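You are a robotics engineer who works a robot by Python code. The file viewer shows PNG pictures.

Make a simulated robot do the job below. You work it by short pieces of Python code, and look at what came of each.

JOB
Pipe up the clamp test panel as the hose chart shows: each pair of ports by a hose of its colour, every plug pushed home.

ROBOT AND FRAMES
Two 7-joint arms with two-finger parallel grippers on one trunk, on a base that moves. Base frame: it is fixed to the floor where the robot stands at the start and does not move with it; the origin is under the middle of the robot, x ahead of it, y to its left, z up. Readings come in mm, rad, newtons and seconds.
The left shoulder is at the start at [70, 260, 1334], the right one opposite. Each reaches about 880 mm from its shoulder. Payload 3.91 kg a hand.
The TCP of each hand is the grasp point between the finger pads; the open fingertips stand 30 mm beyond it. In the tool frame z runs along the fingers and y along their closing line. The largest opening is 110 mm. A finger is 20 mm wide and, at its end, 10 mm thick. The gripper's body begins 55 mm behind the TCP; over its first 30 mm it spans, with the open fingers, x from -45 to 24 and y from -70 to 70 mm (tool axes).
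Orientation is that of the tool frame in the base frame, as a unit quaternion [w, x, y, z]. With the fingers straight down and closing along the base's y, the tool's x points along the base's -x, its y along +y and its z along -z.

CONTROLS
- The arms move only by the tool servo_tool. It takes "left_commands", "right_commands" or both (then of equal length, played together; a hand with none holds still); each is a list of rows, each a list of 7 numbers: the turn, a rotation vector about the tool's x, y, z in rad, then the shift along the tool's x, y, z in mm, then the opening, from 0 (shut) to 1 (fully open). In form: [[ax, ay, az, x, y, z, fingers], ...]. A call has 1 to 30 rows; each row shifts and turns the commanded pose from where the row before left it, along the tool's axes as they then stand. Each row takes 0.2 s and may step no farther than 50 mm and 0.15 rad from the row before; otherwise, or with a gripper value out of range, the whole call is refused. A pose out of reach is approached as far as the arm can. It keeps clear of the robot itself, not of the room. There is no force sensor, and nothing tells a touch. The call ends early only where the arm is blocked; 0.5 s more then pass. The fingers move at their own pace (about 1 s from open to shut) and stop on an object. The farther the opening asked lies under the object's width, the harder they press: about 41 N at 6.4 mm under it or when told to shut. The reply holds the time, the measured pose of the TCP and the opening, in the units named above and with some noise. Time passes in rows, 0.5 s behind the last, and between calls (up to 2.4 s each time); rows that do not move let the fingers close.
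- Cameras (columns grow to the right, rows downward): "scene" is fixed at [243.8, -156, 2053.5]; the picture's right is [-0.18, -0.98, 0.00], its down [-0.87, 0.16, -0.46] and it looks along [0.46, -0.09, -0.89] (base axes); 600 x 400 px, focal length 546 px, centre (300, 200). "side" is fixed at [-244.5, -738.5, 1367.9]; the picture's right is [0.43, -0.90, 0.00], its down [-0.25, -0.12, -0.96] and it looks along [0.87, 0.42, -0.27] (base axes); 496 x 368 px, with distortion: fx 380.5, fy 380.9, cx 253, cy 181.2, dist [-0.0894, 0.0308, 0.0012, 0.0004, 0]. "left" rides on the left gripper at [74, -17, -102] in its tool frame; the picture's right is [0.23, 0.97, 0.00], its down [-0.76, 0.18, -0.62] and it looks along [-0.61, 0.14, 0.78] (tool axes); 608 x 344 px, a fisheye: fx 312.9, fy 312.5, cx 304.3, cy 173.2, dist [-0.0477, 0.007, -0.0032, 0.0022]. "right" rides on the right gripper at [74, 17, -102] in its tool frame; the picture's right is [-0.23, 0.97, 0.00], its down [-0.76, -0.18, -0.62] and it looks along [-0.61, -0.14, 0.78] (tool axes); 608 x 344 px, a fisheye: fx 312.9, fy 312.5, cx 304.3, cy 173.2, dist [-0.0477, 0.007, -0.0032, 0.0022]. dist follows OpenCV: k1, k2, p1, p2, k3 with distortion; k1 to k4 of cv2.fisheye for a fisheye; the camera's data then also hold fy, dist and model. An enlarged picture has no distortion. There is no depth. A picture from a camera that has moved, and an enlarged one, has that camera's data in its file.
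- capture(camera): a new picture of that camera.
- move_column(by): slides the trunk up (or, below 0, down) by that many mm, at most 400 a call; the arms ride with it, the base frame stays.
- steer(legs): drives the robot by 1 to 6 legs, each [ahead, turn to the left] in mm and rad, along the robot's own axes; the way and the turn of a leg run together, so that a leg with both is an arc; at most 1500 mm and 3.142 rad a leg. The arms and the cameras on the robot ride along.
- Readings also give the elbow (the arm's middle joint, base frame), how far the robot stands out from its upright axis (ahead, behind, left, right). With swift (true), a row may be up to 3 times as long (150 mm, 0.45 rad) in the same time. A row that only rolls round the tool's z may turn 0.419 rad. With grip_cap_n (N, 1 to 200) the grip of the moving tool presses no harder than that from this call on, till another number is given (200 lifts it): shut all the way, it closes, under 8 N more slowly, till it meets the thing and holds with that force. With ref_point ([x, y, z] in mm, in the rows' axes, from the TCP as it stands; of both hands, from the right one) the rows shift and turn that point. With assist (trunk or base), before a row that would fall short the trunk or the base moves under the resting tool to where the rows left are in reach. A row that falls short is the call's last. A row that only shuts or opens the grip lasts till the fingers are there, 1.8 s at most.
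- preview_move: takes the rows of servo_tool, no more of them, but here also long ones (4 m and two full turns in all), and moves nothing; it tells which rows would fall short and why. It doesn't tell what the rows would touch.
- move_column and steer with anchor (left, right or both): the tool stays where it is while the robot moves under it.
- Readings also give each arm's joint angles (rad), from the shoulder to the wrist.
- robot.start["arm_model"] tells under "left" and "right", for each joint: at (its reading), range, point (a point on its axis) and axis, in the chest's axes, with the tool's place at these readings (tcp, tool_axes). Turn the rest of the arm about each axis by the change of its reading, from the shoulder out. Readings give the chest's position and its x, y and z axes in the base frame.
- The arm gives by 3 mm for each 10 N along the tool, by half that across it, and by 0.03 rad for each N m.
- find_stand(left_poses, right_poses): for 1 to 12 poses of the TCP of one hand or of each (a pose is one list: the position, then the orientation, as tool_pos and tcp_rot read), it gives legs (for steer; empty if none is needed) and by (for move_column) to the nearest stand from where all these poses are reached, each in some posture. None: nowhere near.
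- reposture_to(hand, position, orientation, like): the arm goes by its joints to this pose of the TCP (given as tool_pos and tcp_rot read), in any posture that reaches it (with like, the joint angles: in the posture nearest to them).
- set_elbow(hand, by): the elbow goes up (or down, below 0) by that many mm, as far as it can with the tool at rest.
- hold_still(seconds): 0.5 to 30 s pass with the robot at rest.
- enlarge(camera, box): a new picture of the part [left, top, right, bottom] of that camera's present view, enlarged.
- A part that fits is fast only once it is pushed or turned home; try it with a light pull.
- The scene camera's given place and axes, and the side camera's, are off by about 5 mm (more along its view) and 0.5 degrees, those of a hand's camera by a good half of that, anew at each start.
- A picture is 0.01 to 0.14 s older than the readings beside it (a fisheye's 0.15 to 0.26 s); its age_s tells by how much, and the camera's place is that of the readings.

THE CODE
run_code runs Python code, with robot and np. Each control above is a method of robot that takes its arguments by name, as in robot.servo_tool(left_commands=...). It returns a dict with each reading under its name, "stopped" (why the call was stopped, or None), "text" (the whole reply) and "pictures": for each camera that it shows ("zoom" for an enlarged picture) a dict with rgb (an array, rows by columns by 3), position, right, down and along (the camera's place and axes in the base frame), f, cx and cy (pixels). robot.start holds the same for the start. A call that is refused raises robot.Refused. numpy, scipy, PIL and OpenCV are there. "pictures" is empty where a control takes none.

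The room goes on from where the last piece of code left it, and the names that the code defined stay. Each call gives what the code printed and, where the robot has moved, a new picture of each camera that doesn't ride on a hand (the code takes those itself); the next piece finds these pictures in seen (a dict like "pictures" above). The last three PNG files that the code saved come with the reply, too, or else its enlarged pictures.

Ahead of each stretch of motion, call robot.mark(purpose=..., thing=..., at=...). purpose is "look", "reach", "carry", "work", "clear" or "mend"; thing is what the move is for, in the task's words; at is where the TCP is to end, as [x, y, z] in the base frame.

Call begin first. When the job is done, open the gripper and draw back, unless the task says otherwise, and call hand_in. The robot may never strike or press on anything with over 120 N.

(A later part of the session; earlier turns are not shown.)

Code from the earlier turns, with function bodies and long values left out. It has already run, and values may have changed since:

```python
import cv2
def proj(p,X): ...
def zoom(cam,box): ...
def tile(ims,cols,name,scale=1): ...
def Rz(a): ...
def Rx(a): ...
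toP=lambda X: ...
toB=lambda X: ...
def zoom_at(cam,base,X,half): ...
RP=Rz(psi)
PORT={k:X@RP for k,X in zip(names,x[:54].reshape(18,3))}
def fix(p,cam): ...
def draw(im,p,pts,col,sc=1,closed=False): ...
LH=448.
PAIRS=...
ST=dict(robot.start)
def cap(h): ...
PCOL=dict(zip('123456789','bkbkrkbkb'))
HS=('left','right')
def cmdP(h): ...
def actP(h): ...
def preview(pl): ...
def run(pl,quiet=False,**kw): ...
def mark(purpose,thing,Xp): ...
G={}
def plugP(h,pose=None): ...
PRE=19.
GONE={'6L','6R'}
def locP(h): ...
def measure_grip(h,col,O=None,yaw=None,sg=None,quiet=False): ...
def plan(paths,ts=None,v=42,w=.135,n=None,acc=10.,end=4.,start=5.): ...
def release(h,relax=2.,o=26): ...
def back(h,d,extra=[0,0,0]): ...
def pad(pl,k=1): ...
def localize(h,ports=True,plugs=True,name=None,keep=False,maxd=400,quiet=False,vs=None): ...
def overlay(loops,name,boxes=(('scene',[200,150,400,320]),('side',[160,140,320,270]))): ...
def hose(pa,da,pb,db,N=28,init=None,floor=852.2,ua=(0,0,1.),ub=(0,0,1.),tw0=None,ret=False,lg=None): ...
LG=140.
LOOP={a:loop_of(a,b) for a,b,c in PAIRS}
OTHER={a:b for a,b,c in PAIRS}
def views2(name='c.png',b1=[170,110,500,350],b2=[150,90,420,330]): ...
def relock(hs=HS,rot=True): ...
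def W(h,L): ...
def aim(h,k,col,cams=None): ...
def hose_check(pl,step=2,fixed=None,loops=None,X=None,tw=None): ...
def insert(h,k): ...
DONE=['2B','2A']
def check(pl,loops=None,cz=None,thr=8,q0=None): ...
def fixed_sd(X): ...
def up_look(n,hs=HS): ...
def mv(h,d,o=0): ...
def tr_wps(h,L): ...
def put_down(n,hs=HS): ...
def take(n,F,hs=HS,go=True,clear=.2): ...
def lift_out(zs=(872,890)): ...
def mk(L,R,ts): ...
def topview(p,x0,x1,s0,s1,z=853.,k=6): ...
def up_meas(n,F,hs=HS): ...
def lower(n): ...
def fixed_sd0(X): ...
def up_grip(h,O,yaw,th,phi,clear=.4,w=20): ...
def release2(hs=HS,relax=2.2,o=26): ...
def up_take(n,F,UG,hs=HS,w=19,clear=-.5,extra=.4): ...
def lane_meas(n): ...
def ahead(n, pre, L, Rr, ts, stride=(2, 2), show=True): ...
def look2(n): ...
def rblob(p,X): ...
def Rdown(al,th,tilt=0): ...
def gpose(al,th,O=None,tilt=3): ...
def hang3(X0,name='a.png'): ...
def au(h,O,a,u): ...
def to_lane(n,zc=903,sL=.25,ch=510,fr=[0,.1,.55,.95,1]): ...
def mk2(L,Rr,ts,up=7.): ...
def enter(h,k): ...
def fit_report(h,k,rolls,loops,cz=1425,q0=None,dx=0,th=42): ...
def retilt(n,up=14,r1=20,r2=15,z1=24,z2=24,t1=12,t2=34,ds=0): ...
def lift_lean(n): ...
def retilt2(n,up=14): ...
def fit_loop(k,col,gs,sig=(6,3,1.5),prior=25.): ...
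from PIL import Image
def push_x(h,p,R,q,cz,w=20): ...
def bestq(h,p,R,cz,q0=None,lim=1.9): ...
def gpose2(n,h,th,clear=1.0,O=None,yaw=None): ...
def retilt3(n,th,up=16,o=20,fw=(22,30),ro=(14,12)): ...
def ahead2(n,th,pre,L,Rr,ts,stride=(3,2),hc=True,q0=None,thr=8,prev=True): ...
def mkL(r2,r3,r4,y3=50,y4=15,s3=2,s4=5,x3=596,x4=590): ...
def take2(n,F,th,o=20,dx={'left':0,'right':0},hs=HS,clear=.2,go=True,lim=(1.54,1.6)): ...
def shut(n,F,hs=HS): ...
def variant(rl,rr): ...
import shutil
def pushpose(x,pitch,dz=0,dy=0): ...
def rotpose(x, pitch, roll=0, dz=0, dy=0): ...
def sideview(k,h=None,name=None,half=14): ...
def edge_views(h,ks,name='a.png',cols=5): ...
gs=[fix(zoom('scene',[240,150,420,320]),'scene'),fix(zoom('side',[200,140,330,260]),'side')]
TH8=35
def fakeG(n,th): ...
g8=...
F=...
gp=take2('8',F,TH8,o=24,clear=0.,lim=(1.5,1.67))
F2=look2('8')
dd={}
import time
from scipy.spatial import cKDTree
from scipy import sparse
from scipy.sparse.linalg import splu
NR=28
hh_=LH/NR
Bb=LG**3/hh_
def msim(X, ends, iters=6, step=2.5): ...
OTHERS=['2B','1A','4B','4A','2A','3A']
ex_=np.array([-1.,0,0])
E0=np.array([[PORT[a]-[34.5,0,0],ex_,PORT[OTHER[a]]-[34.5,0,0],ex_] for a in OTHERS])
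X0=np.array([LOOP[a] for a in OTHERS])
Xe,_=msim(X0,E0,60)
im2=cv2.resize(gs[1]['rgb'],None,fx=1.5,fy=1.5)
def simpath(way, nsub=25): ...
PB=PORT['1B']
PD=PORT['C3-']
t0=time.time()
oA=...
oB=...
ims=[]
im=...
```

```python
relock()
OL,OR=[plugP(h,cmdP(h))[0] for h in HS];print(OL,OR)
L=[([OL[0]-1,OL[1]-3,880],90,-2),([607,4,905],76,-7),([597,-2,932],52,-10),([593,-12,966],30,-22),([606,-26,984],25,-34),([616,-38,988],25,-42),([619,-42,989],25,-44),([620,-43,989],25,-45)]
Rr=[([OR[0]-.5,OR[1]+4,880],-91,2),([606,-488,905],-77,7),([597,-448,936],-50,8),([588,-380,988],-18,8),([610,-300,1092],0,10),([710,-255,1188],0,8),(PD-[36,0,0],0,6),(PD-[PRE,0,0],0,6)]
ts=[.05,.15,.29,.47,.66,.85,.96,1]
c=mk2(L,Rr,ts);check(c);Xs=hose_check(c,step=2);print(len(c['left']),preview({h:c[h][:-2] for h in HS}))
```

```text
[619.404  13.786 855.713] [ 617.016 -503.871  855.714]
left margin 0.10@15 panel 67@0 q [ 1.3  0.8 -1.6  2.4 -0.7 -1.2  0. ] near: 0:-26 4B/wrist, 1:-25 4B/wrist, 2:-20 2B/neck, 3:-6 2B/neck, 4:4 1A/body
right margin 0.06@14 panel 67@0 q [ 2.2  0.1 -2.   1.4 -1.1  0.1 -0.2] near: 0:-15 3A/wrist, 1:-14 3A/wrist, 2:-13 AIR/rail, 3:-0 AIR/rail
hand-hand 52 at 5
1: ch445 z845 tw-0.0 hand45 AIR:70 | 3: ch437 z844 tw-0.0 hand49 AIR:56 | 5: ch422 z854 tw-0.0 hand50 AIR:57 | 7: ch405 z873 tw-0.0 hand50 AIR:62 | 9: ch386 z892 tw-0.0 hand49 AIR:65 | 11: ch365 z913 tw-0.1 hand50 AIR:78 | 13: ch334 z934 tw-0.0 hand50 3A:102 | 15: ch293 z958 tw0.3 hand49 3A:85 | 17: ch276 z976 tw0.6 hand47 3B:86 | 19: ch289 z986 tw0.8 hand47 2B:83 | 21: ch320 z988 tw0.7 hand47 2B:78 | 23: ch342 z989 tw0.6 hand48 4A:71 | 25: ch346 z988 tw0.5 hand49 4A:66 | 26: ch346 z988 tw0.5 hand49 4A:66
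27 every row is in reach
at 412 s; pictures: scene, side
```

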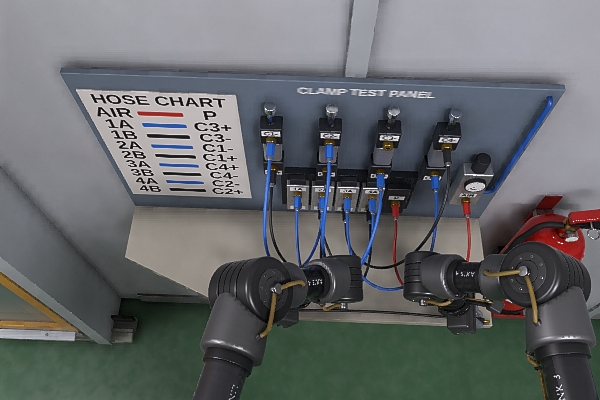

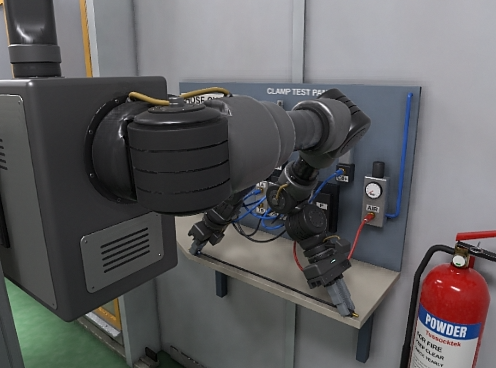

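```python
L=[([OL[0]-1,OL[1]-3,880],90,-2),([607,4,905],75,-7),([596,0,932],48,-10),([592,0,962],14,-25),([618,-14,972],0,-52),([650,-32,966],0,-72),([662,-40,962],0,-75),([665,-42,961],0,-75)]
Rr=[([OR[0]-.5,OR[1]+4,880],-91,2),([606,-488,905],-77,7),([597,-448,936],-50,8),([588,-380,988],-18,8),([610,-300,1085],0,4),([710,-255,1186],0,0),(PD-[36,0,0],0,0),(PD-[PRE,0,0],0,0)]
ts=[.05,.15,.29,.47,.66,.85,.96,1]
c=mk2(L,Rr,ts);check(c);Xs=hose_check(c,step=2);print(len(c['left']),preview({h:c[h][:-2] for h in HS}))
```

```text
left margin 0.11@0 panel 67@0 q [ 0.8  1.  -1.4  1.9  0.1  0.1 -0.7] near: 0:-26 4B/wrist, 1:-25 4B/wrist, 2:-20 2B/neck, 3:-7 2B/neck, 4:3 1A/body
right margin 0.07@15 panel 67@0 q [ 2.2  0.  -2.1  1.3 -1.1  0.1 -0.2] near: 0:-15 3A/wrist, 1:-14 3A/wrist, 2:-13 AIR/rail, 3:-1 AIR/rail
hand-hand 53 at 5
1: ch445 z845 tw-0.0 hand45 AIR:70 | 3: ch437 z844 tw-0.0 hand49 AIR:56 | 5: ch424 z853 tw-0.0 hand50 AIR:56 | 7: ch409 z874 tw-0.0 hand50 AIR:62 | 9: ch392 z893 tw-0.0 hand49 AIR:65 | 11: ch381 z914 tw-0.1 hand50 AIR:74 | 13: ch369 z933 tw-0.2 hand50 AIR:90 | 15: ch342 z950 tw-0.2 hand52 3A:91 | 17: ch316 z963 tw-0.1 hand53 3A:84 | 19: ch302 z970 tw0.0 hand52 3B:83 | 21: ch312 z967 tw0.2 hand53 3B:85 | 23: ch335 z963 tw0.3 hand54 4A:70 | 25: ch351 z961 tw0.3 hand54 4A:40 | 27: ch354 z960 tw0.3 hand54 4A:34 | 28: ch354 z960 tw0.3 hand54 4A:34
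29 every row is in reach
at 412 s; pictures: scene, side
```

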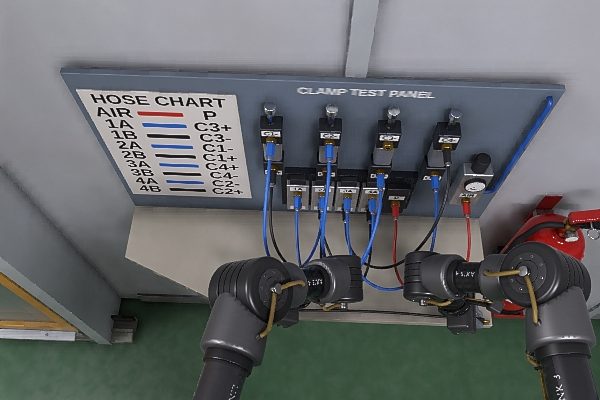

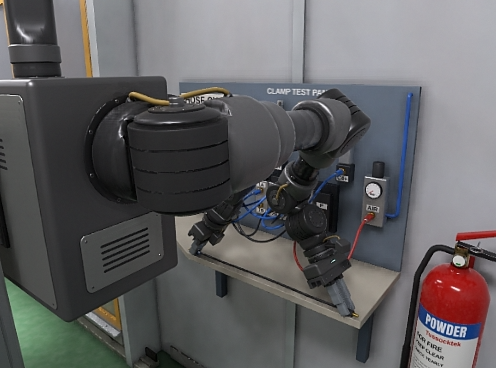

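```python
t=preview(c);print(t)
if t.startswith('every'):
    mark('carry','black hose',c['right'][-1][0]);run(c)
    if ST['right_gripper_width']>12.5:
        d=aim('right','C3-',PCOL['8']);Image.fromarray(sideview('C3-','right',half=16)).save('a.png')
    views2()
```

```text
every row is in reach
left rows 29 t 417.4 err [ 0.64  1.02 -3.63 -0.4   0.27  0.32] w 14.2 q [ 0.94  0.95 -1.64  1.86  0.22  0.06 -0.67] chest z 1277.9
right rows 29 t 417.4 err [ 0.8  -4.13 -1.31  0.39 -0.1  -0.05] w 14.2 q [ 2.21  0.03 -2.11  1.37 -1.06  0.12 -0.17] chest z 1277.9
right seen C3-:0.2 
   loc-reading [-0.74  1.69  0.97] loc-cam [ 0.04 -0.05 -0.95] loc-cmd [ 0.01 -2.41 -0.37] [0.39 0.03 0.08] sd [0.26 0.22 0.44]
right plug in tool [ 9.74  -0.337 37.01 ] axis [ 0.819 -0.002  0.573] fit [ 0.1  -0.25  0.  ] [-6.3 -0.   0.1] 41 0.11
   right front-port [-18.89  -2.6   -0.38] tip [-5.99 -2.56 -0.38] axis deg (y,z) [ 0.2 -0. ]
at 417 s; pictures: scene, side, b.png, a.png, c.png
```

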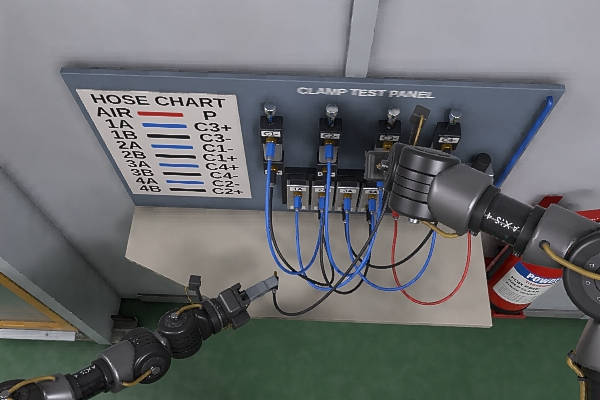

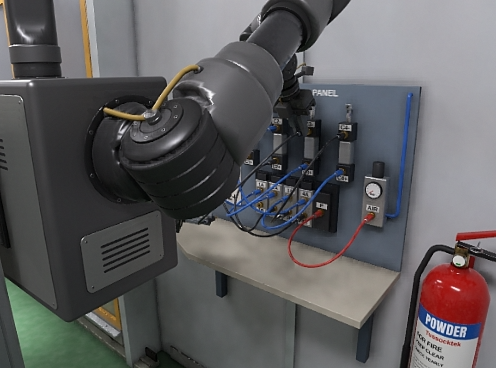

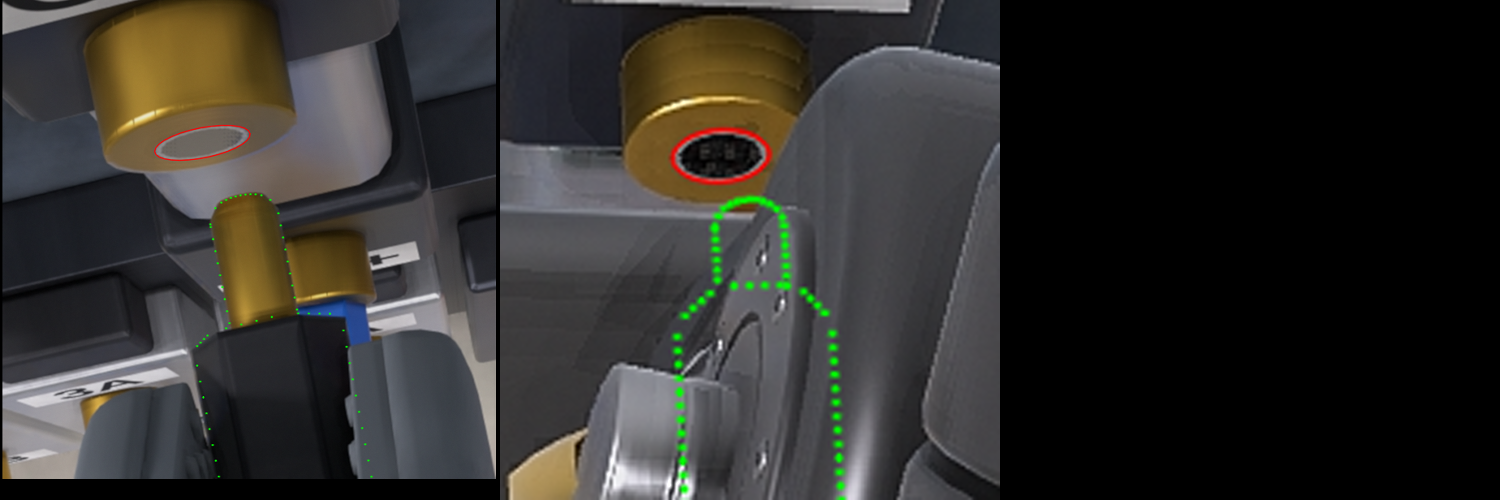

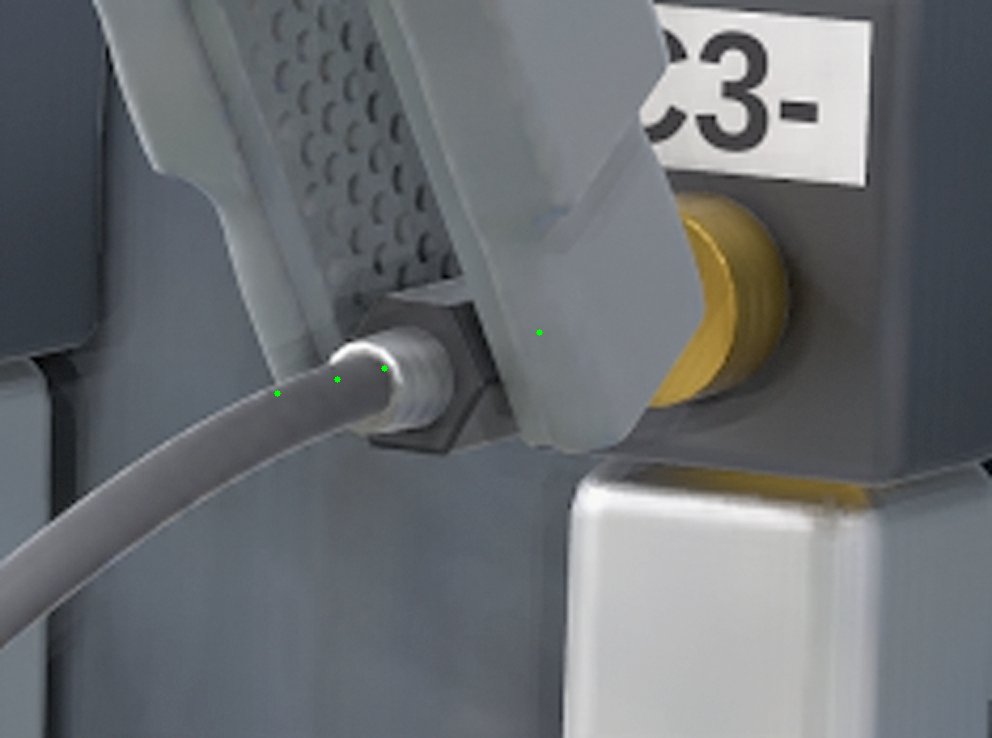

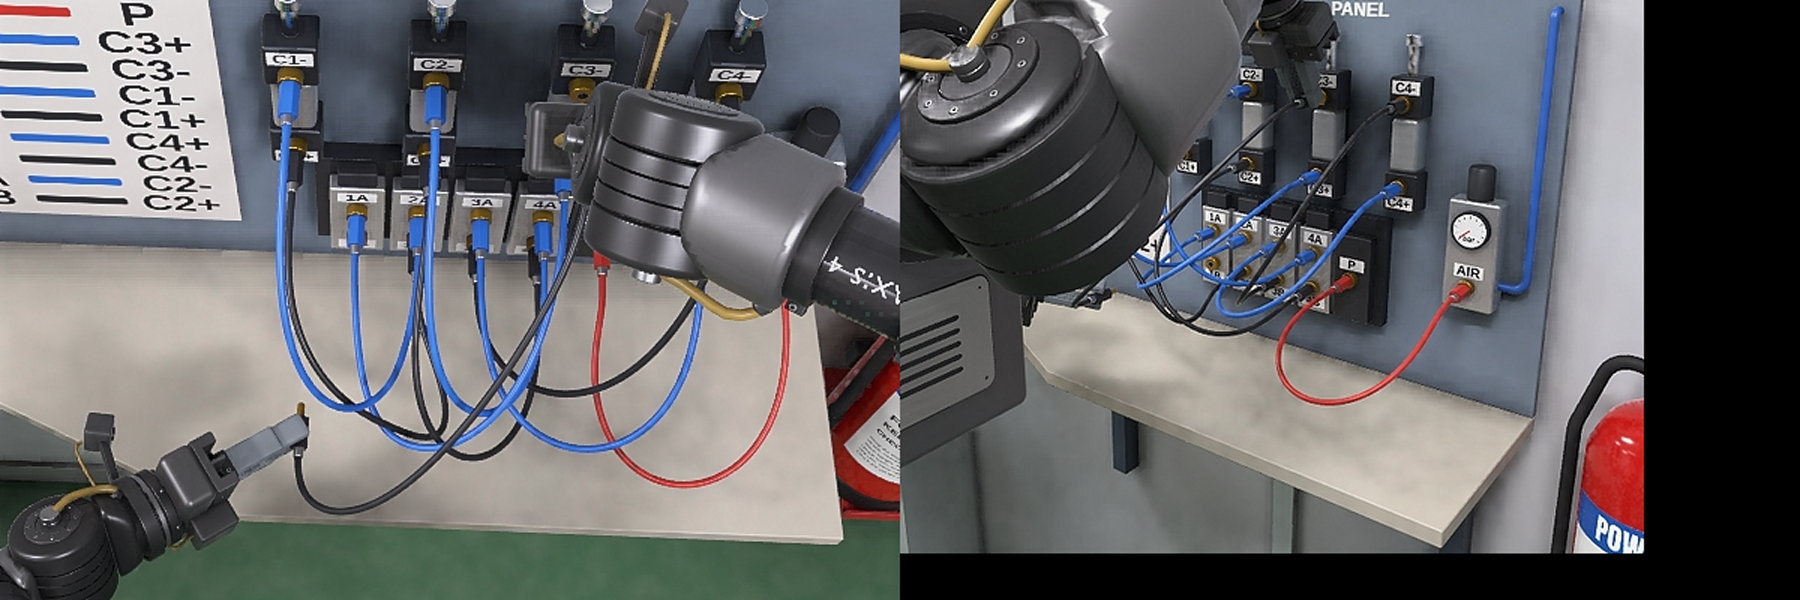

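```python
h='right';k='C3-'
mark('work','plug into port C3-',cmdP(h)[0]+[0,-d[1],-d[2]])
run({h:[mv(h,[2.5,-d[1],-d[2]])]*2})
d=aim(h,k,PCOL['8']);shutil.copy('b.png','a.png')
if np.hypot(d[1],d[2])<1.6 and ST['right_gripper_width']>12.5:
    ok=insert(h,k);print(ok)
    Image.fromarray(sideview(k,half=16)).save('c.png')
```

```text
right rows 2 t 418.0 err [-0.05 -3.19 -1.61  0.38  0.01 -0.05] w 14.2 q [ 2.2   0.02 -2.11  1.35 -1.06  0.13 -0.18] chest z 1277.9
right seen C3-:0.2 
   loc-reading [0.13 0.82 0.25] loc-cam [-0.39  0.82 -0.18] loc-cmd [ 0.05 -2.36 -1.39] [ 0.43  0.1  -0.07] sd [0.25 0.22 0.44]
right plug in tool [ 9.727 -0.306 36.996] axis [0.82  0.    0.573] fit [-0.02 -0.03  0.  ] [-3.2 -0.  -0.1] 43 0.09
   right front-port [-16.38  -0.03  -1.03] tip [-3.48 -0.05 -1.05] axis deg (y,z) [-0.1 -0.1]
entered: front [-7.69 -0.01  0.62]
pressed: front [ 0.65 -0.18  0.89] w 14.2
pulled: front [ 0.47  0.09 -0.12]
True
at 423 s; pictures: scene, side, a.png, b.png, c.png
```

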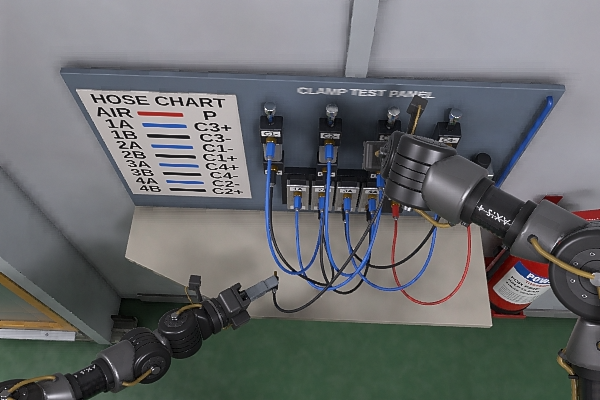

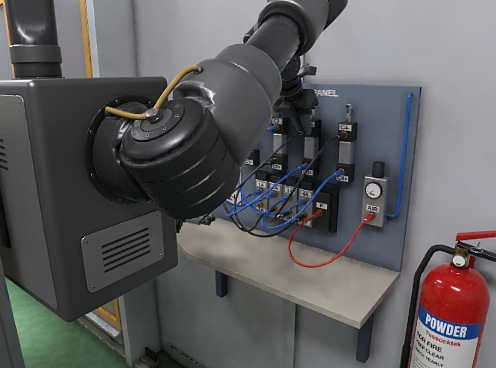

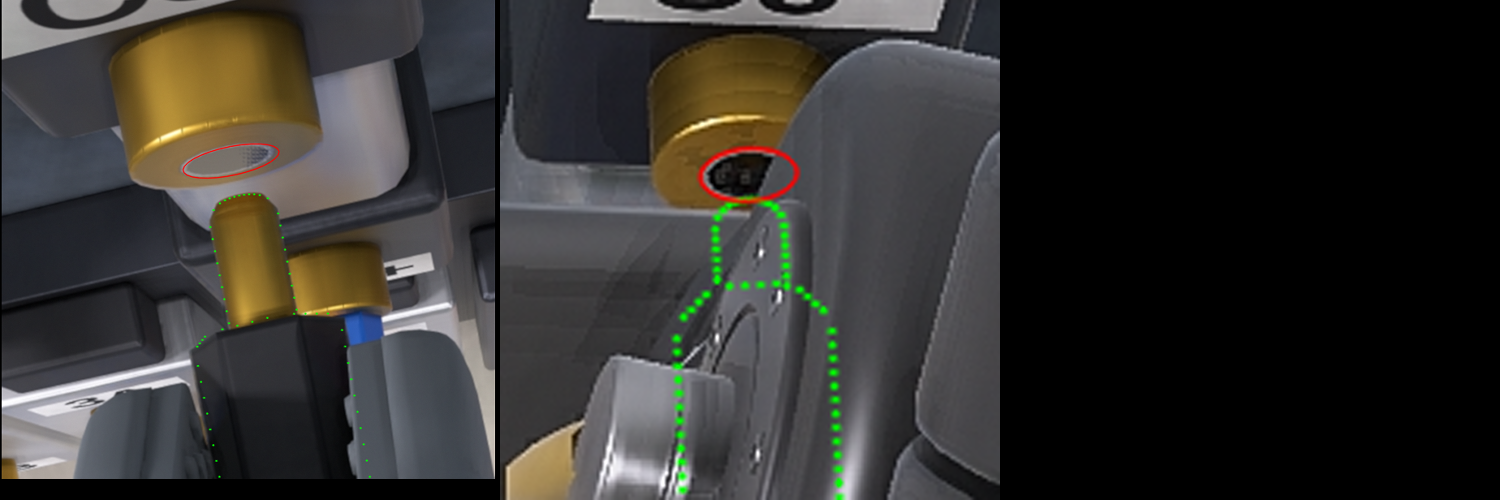

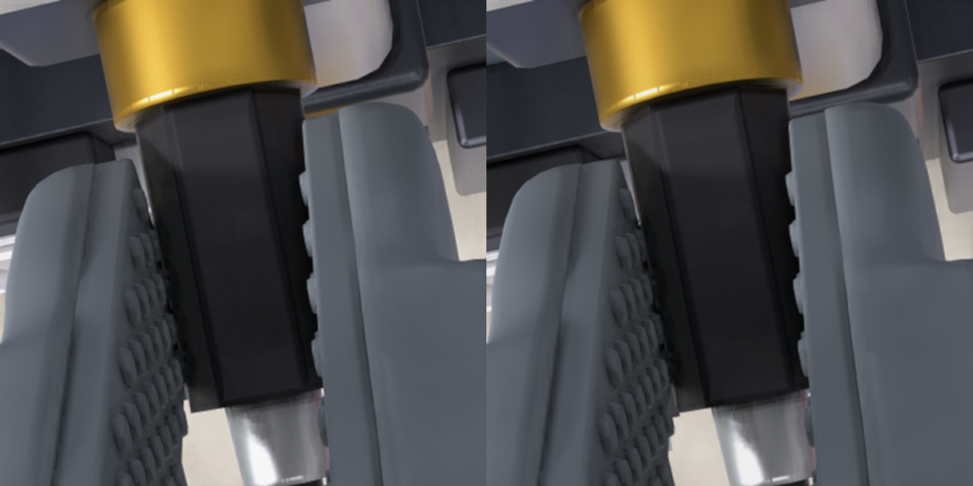

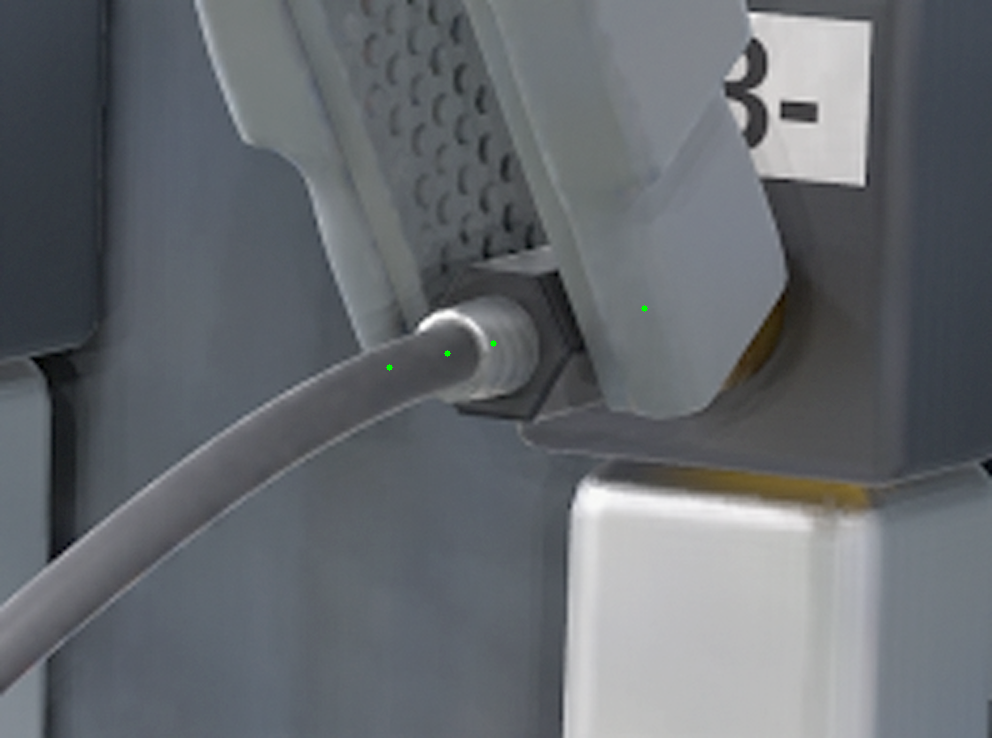

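```python
GR=G['right'];mark('clear','plug in port C3-',cmdP('right')[0]);release('right',2.2,26)
relock(['right'])
localize('left');g,o=measure_grip('left',PCOL['8']);G['left']=g;relock(['left'])
pR,RR=cmdP('right')
wr=[(*back('right',28,[-3,0,0]),26),(pR+[-65,-15,52],RR,45),(pR+[-140,-70,55],Rx(np.radians(8))@RR,90),(pR+[-190,-150,40],Rx(np.radians(12))@RR,110)]
wl=W('left',[([690,-52,959],-3,-75),([735,-68,958],-4,-75),(PB-[40,-2,0],-1,-75),(PB-[PRE,0,0],0,-75)])
c=pad(plan({'left':wl,'right':wr},ts=[.17,.45,.82,1],v=32),2)
check(c);hose_check({'left':c['left']},fixed={'right':(PD,np.array([1.,0,0]),np.array([0,0,1.]))});t=preview(c);print(len(c['left']),t)
Image.fromarray(o['big']).save('a.png')
```

```text
right opened 25.9
left seen  
   loc-reading [-0.43  0.86  1.3 ] loc-cam [ 0.43 -0.86 -1.3 ] loc-cmd [ 0.33  1.07 -2.87] [-0.31  0.28  0.18] sd [0.7  0.7  0.45]
left plug in tool [ 7.772 -0.377 36.702] axis [ 0.815 -0.004  0.579] fit [-0.4   0.05 -0.  ] [-6.1  0.   0.2] 40 0.08
left margin 0.69@0 panel 68@3 q [ 1.   0.6 -1.4  1.3 -0.   0.3 -0.6] near: 
right margin 0.27@10 panel 59@0 q [ 2.4  0.7 -1.9  2.2 -1.1  0.   0.1] near: 
hand-hand 312 at 4
1: ch348 z958 tw0.3 hand55 4A:20 | 3: ch323 z958 tw0.4 hand53 4A:12 | 5: ch308 z958 tw0.4 hand50 4A:1 | 7: ch303 z958 tw0.5 hand50 4A:10 | 9: ch302 z958 tw0.5 hand49 4A:14 | 11: ch302 z958 tw0.5 hand49 4A:14 | 12: ch302 z958 tw0.5 hand49 4A:14
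13 every row is in reach
at 427 s; pictures: scene, side, a.png
```

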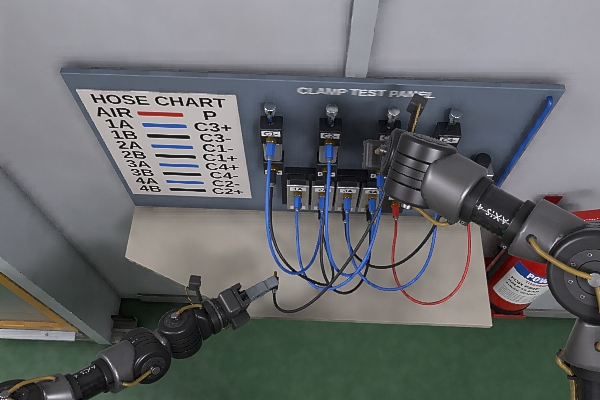

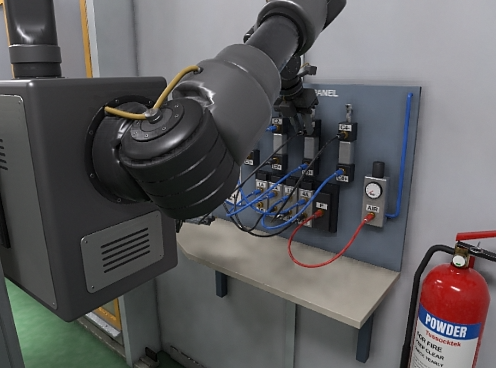

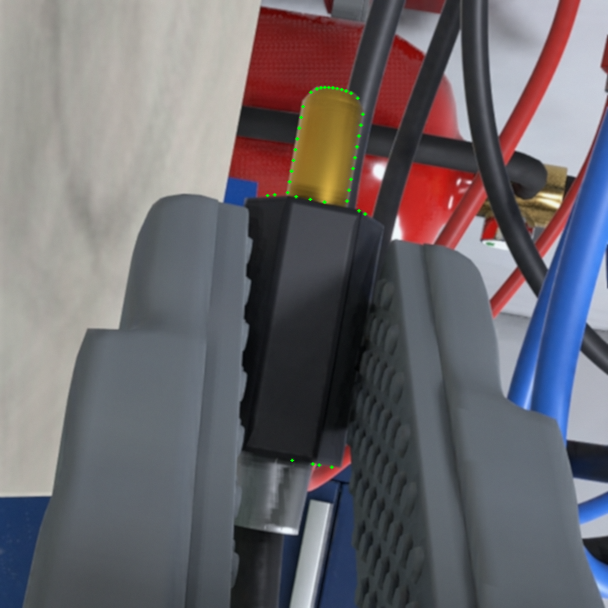

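```python
wl=W('left',[([690,-52,959],-3,-77),([735,-68,958],-4,-81),(PB-[40,-2,0],-1,-83),(PB-[PRE,0,0],0,-83)])
c=pad(plan({'left':wl,'right':wr},ts=[.17,.45,.82,1],v=32),2)
check(c);t=preview(c);print(t)
if t.startswith('every'):
    mark('carry','black plug to port 1B',c['left'][-1][0]);run(c)
    if ST['left_gripper_width']>12.5:
        d=aim('left','1B',PCOL['8'],cams=('left','scene','side'));Image.fromarray(sideview('1B','left',half=16)).save('a.png')
    views2()
```

```text
left margin 0.70@0 panel 59@10 q [ 0.9  0.6 -1.4  1.3  0.1  0.4 -0.6] near: 
right margin 0.27@10 panel 59@0 q [ 2.4  0.7 -1.9  2.2 -1.1  0.   0.1] near: 
hand-hand 320 at 1
every row is in reach
left rows 13 t 432.1 err [ 1.04  0.48  1.29  0.14 -0.06 -0.19] w 14.2 q [ 1.01  0.6  -1.55  1.24  0.19  0.37 -0.48] chest z 1279.1
right rows 13 t 432.1 err [ 0.43 -0.31 -1.03 -0.38 -0.39 -0.01] w 108.5 q [ 2.47  0.65 -1.95  2.25 -1.13  0.04  0.16] chest z 1279.1
left seen 1B:0.7 
   loc-reading [ 0.21  0.41 -1.31] loc-cam [ 0.46 -0.21 -1.82] loc-cmd [ 1.21  0.87 -0.09] [ 0.33 -0.04 -0.27] sd [0.23 0.7  0.21]
left plug in tool [ 7.857 -0.252 36.747] axis [ 0.815 -0.001  0.579] fit [ 0.09 -0.13 -0.  ] [ 4.1  0.  -0.2] 27 0.11
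   left front-port [-17.72   0.81   0.01] tip [-4.82  0.75  0.06] axis deg (y,z) [-0.3  0.2]
at 432 s; pictures: scene, side, b.png, a.png, c.png
```

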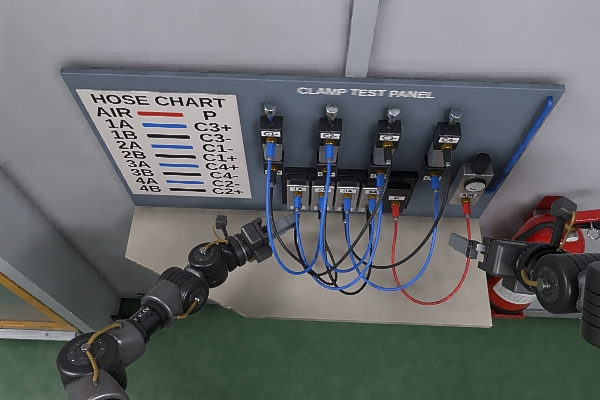

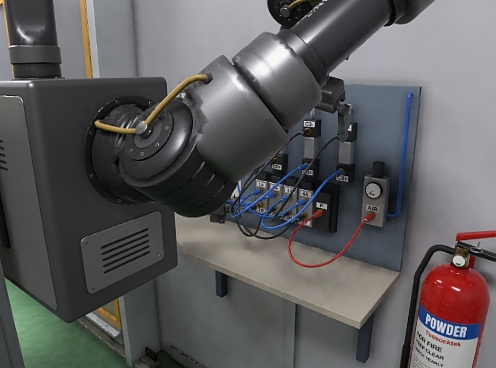

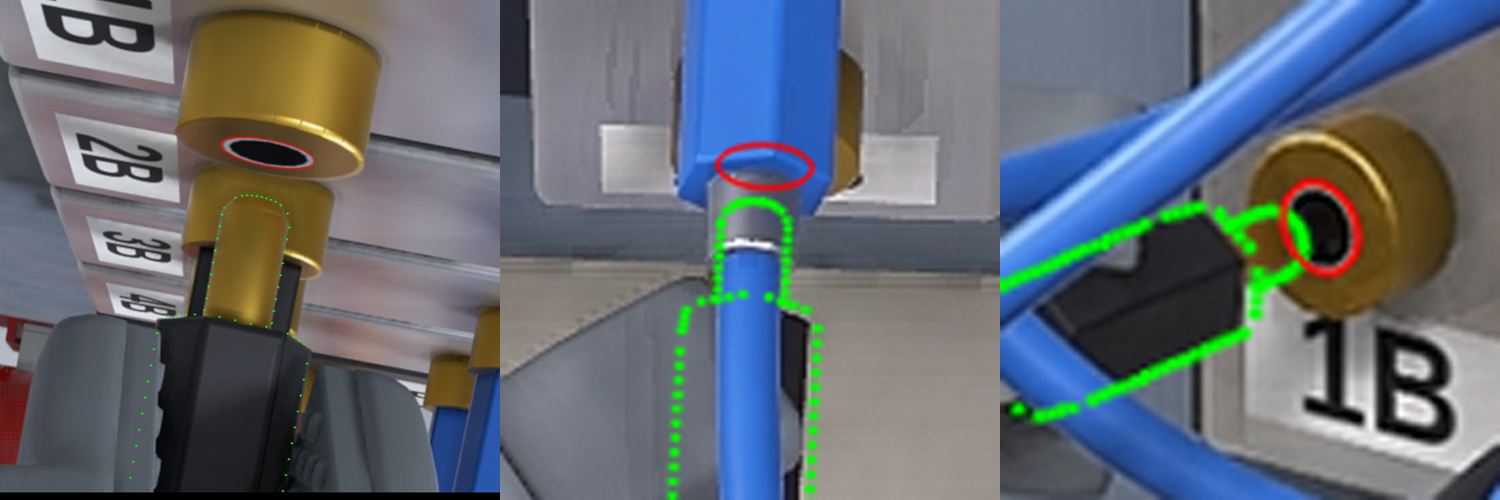

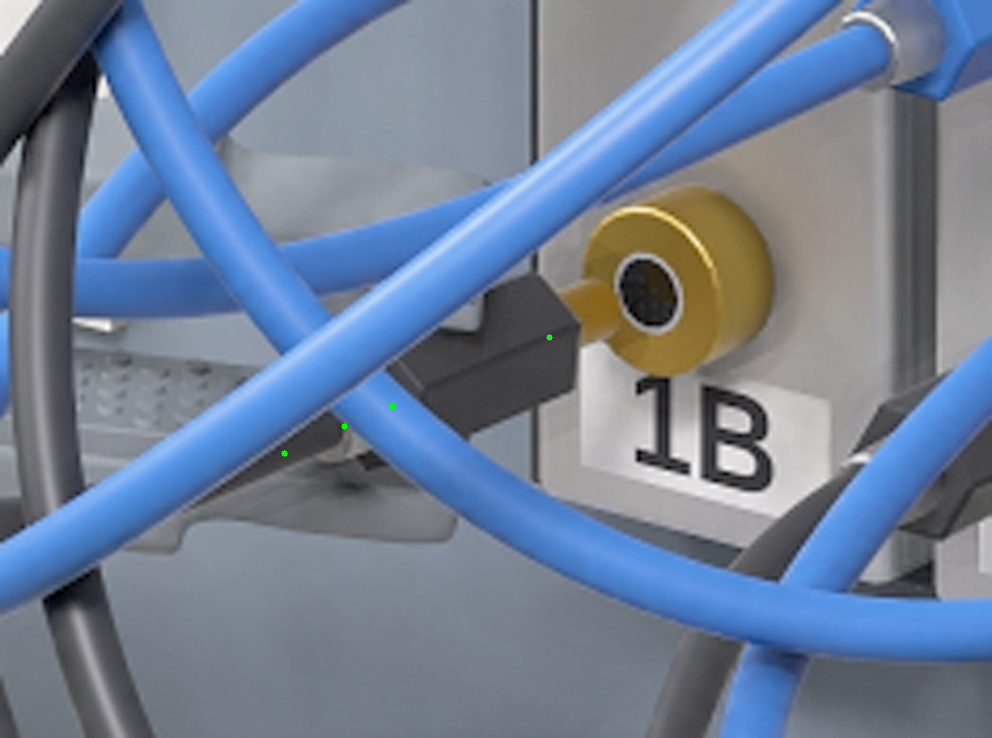

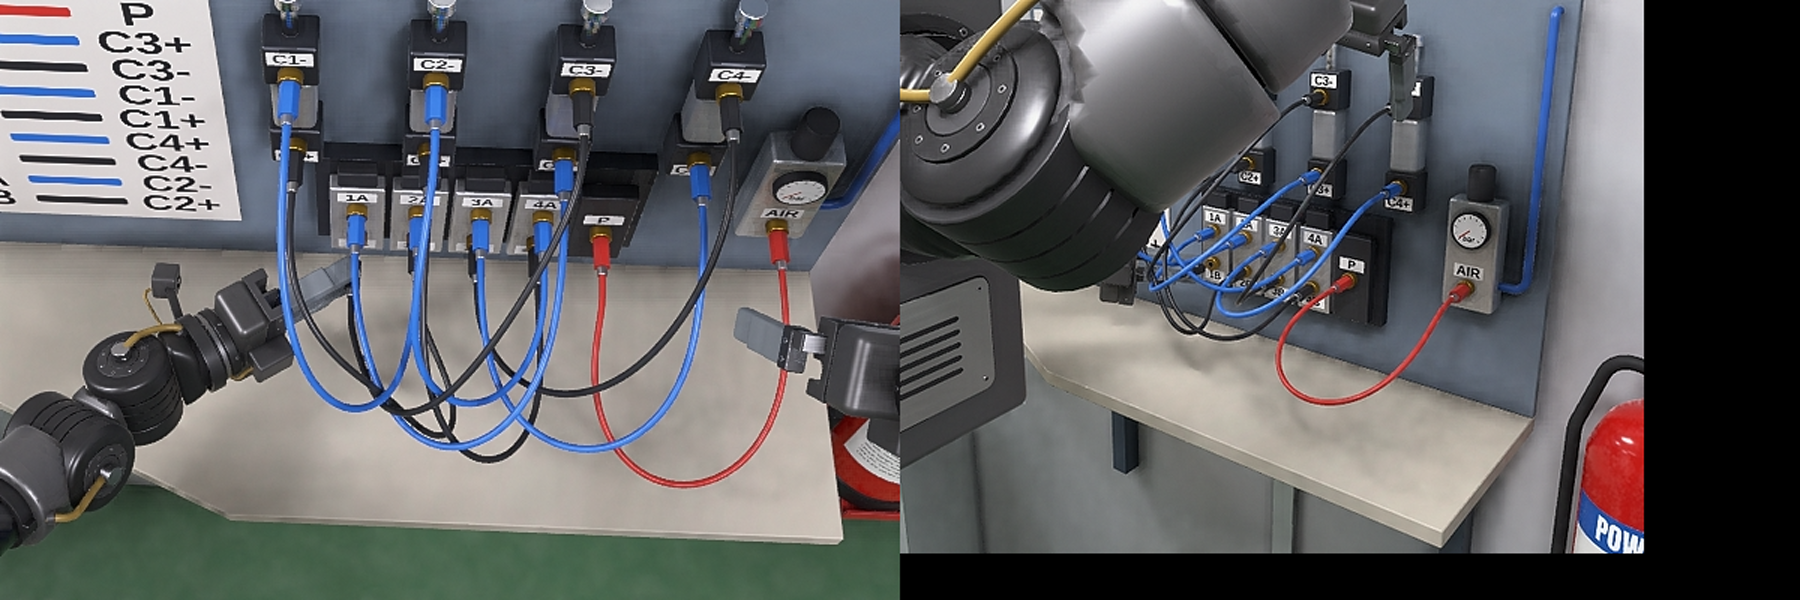

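```python
ok=insert('left','1B');print(ok)
Image.fromarray(sideview('1B',half=16)).save('a.png')
```

```text
entered: front [-9.8  -1.22  1.47]
pressed: front [ 0.39 -1.61  0.93] w 14.2
pulled: front [-0.03 -1.31  1.46]
True
at 436 s; pictures: scene, side, b.png, a.png
```

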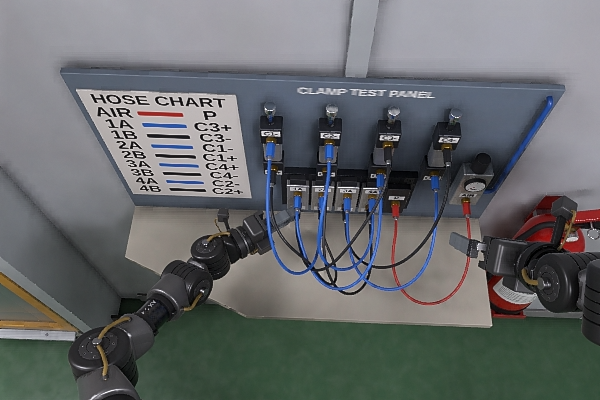

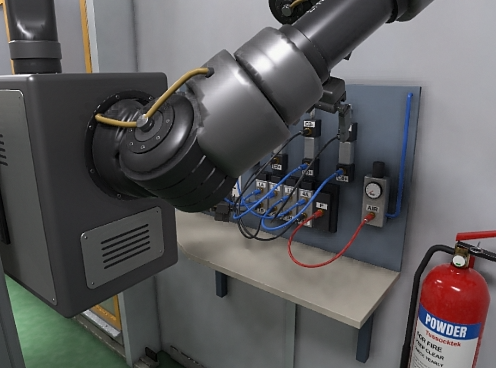

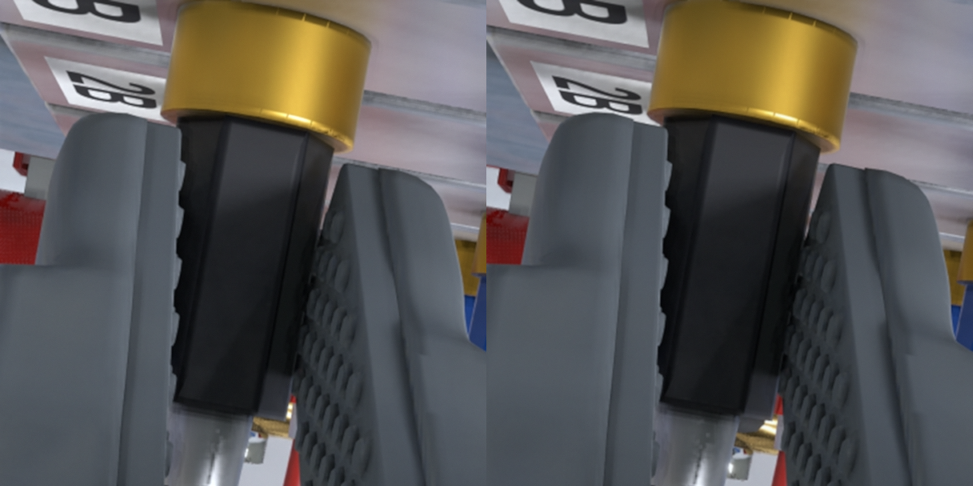

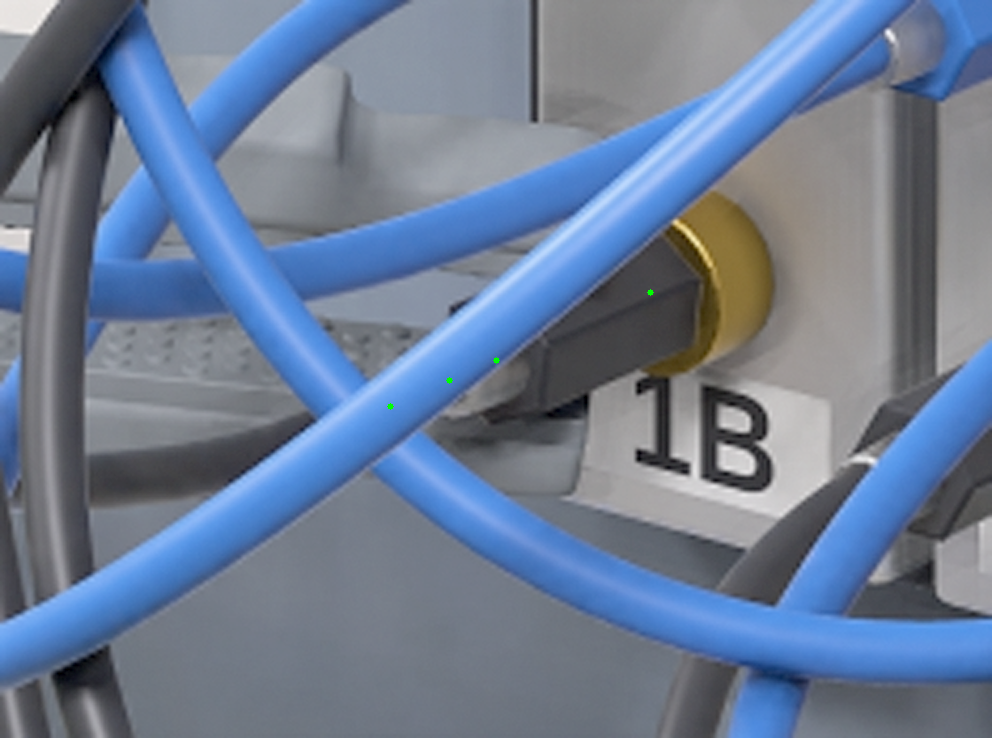

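```python
mark('clear','plug in port 1B',cmdP('left')[0]);release('left',2.2,24);DONE.append('1B')
edge_views('left',['1B','1A','2B','2A','3B','3A','4B','4A','P','C1+'],name='b.png',cols=5)
relock(['left']);pL,RL=cmdP('left')
wl=[(*back('left',25),24),(*back('left',70),28),(pL+[-105,125,35],Rx(np.radians(12))@RL,70),(pL+[-165,170,70],Rx(np.radians(25))@RL,110)]
c=pad(plan({'left':wl},ts=[.11,.3,.67,1],v=36),2)
check(c,loops=DONE[:-1]);t=preview(c);print(len(c['left']),t)
if t.startswith('every'):
    mark('clear','hoses',c['left'][-1][0]);run(c)
    views2(b1=[230,110,500,320],b2=[200,90,420,290])
```

```text
left opened 23.8
cam [804.   77.  957.8]
left margin 0.59@9 panel 58@0 q [ 1.1  1.2 -1.5  1.9 -0.2  0.1 -0.7] near: 
hand-hand 398 at 0
12 every row is in reach
left rows 12 t 439.1 err [ 2.75  0.09 -1.04 -0.06  0.22 -0.02] w 109.8 q [ 1.25  1.24 -1.66  1.92 -0.15  0.14 -0.68] chest z 1282.1
at 439 s; pictures: scene, side, b.png, c.png
```

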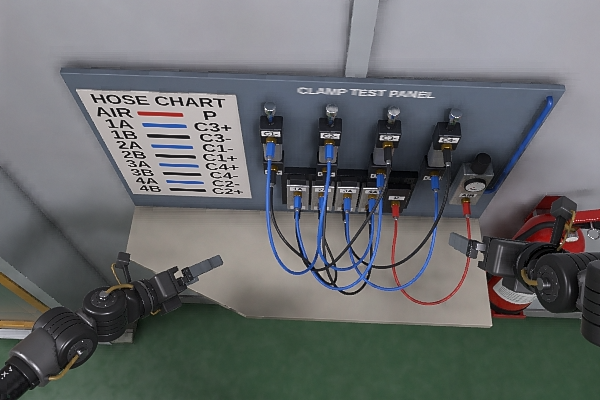

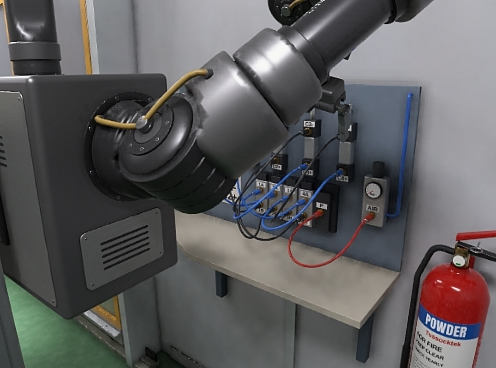

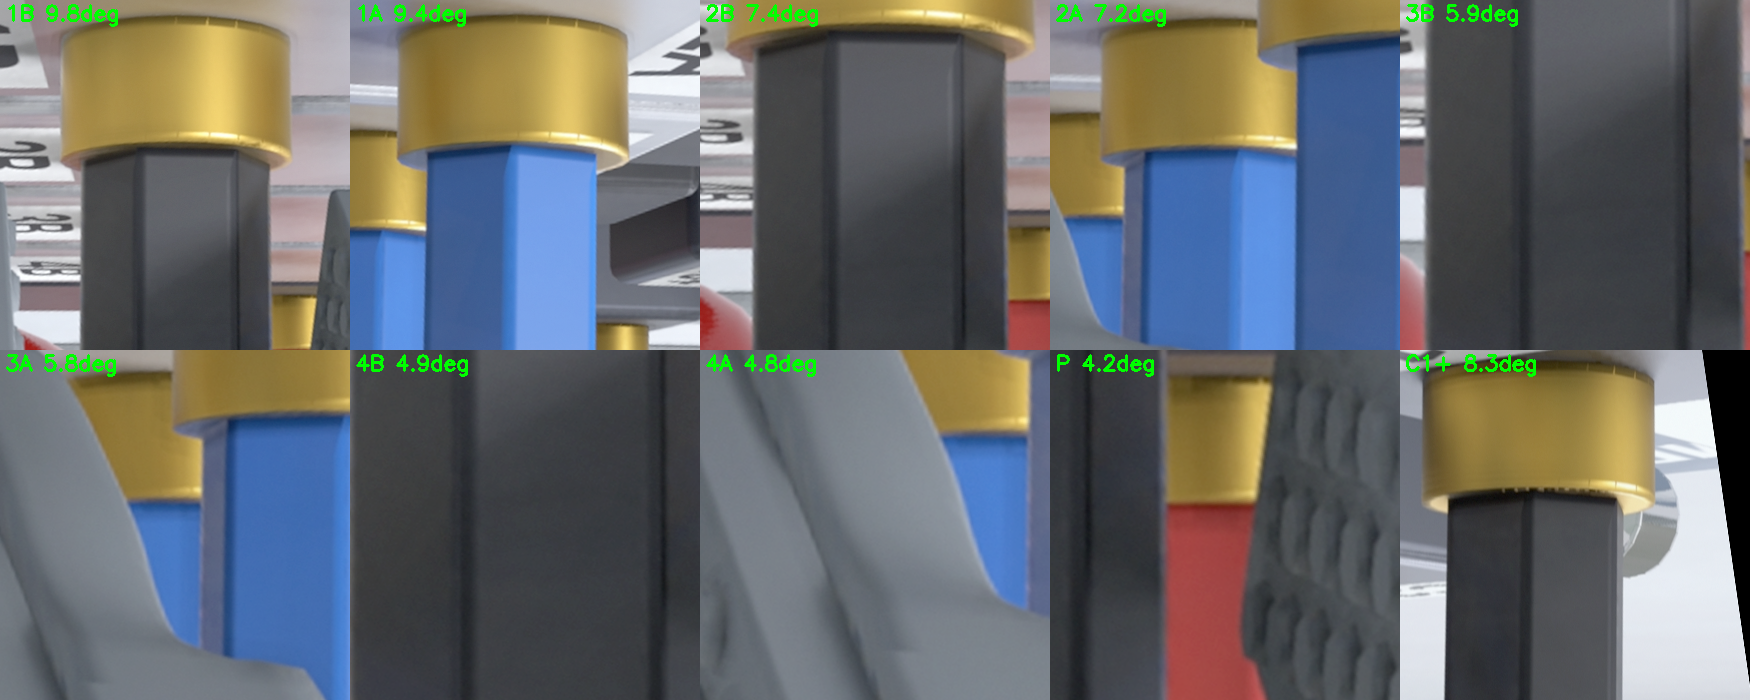

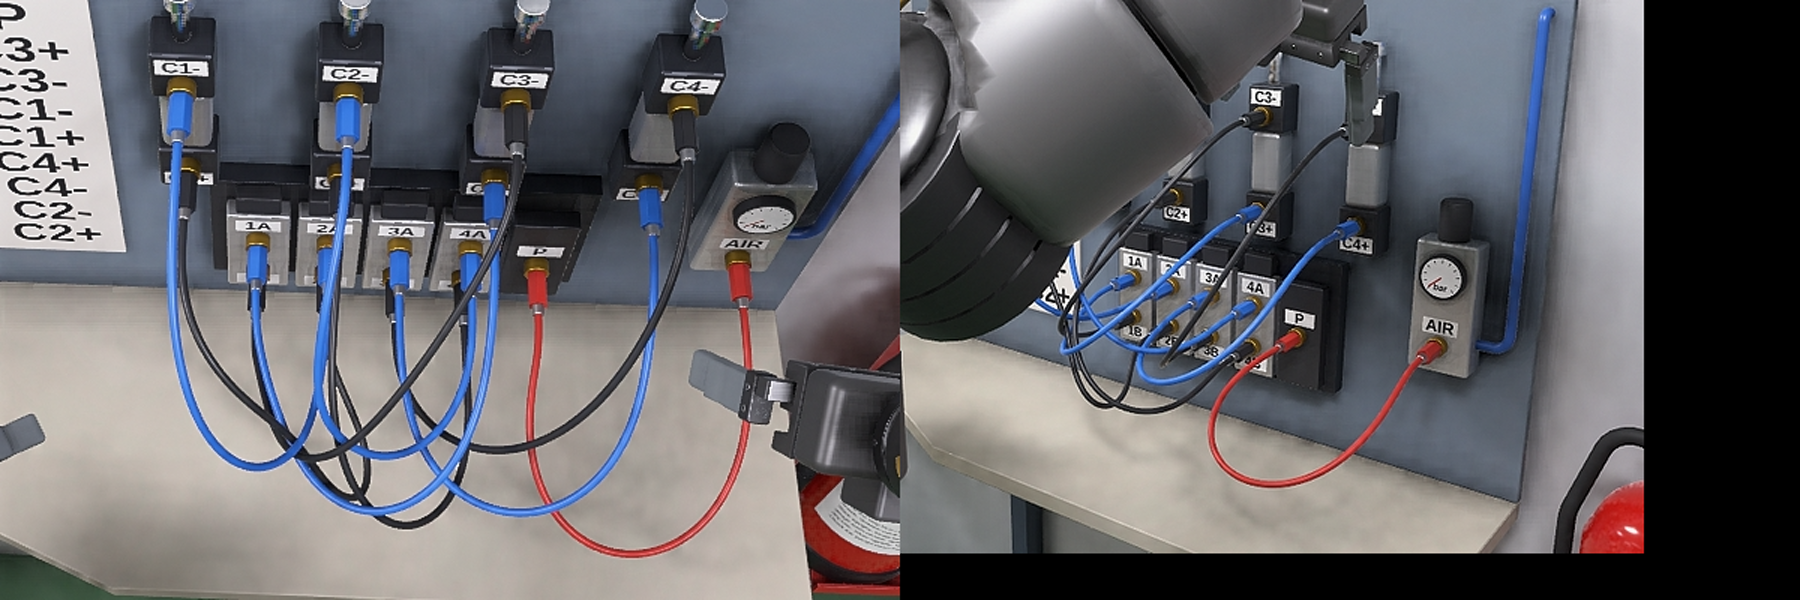

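```python
Image.fromarray(cv2.resize(zoom('scene',[70,85,260,205])['rgb'],None,fx=1.5,fy=1.5,interpolation=cv2.INTER_CUBIC)).save('a.png')
for cam,name in (('scene','b.png'),('side','c.png')):
    b0=fix(cap(cam),cam);ims=[]
    for a,b,col in PAIRS:
        for k_ in (a,b):
            z=fix(zoom_at(cam,b0,toB(PORT[k_]-[12,0,0]),{'scene':40,'side':34}[cam]),cam)
            c_=toP(z['position']);d_=PORT[k_]-c_;d_/=np.linalg.norm(d_);ey=np.cross(d_,[0,0,1.]);ey/=np.linalg.norm(ey);ez=np.cross(ey,d_)
            a_=np.arange(-27,27,.19);Xg=PORT[k_]-[12,0,0]-a_[:,None,None]*ez+a_[None,:,None]*ey
            uv=proj(z,Xg.reshape(-1,3)@RP.T).reshape(len(a_),len(a_),2).astype(np.float32)-.5
            im=cv2.remap(z['rgb'],uv[...,0],uv[...,1],cv2.INTER_CUBIC);im=np.clip(255*(im/255.)**.7,0,255).astype(np.uint8)
            for t_,r_ in ((-35,4.5),):
                an=np.linspace(0,2*np.pi,14);Y=PORT[k_]+np.c_[an*0+t_,r_*np.cos(an),r_*np.sin(an)];Y=c_+(Y-c_)*((PORT[k_]-[12,0,0]-c_)@d_/((Y-c_)@d_))[:,None]-(PORT[k_]-[12,0,0])
                for u,v in zip((Y@ey+27)/.19,(27-Y@ez)/.19): cv2.circle(im,(int(u),int(v)),1,(0,255,0),-1)
            cv2.putText(im,k_+' '+col,(4,18),0,.6,(255,255,0),2);ims.append(im)
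    tile(ims,6,name)
print(ST['left_gripper_width'],ST['right_gripper_width'],[np.round(actP(h)[0]) for h in HS])
```

```text
109.8 108.5 [array([ 640.,  114., 1030.]), array([ 614., -395., 1275.])]
at 439 s; pictures: a.png, b.png, c.png
```

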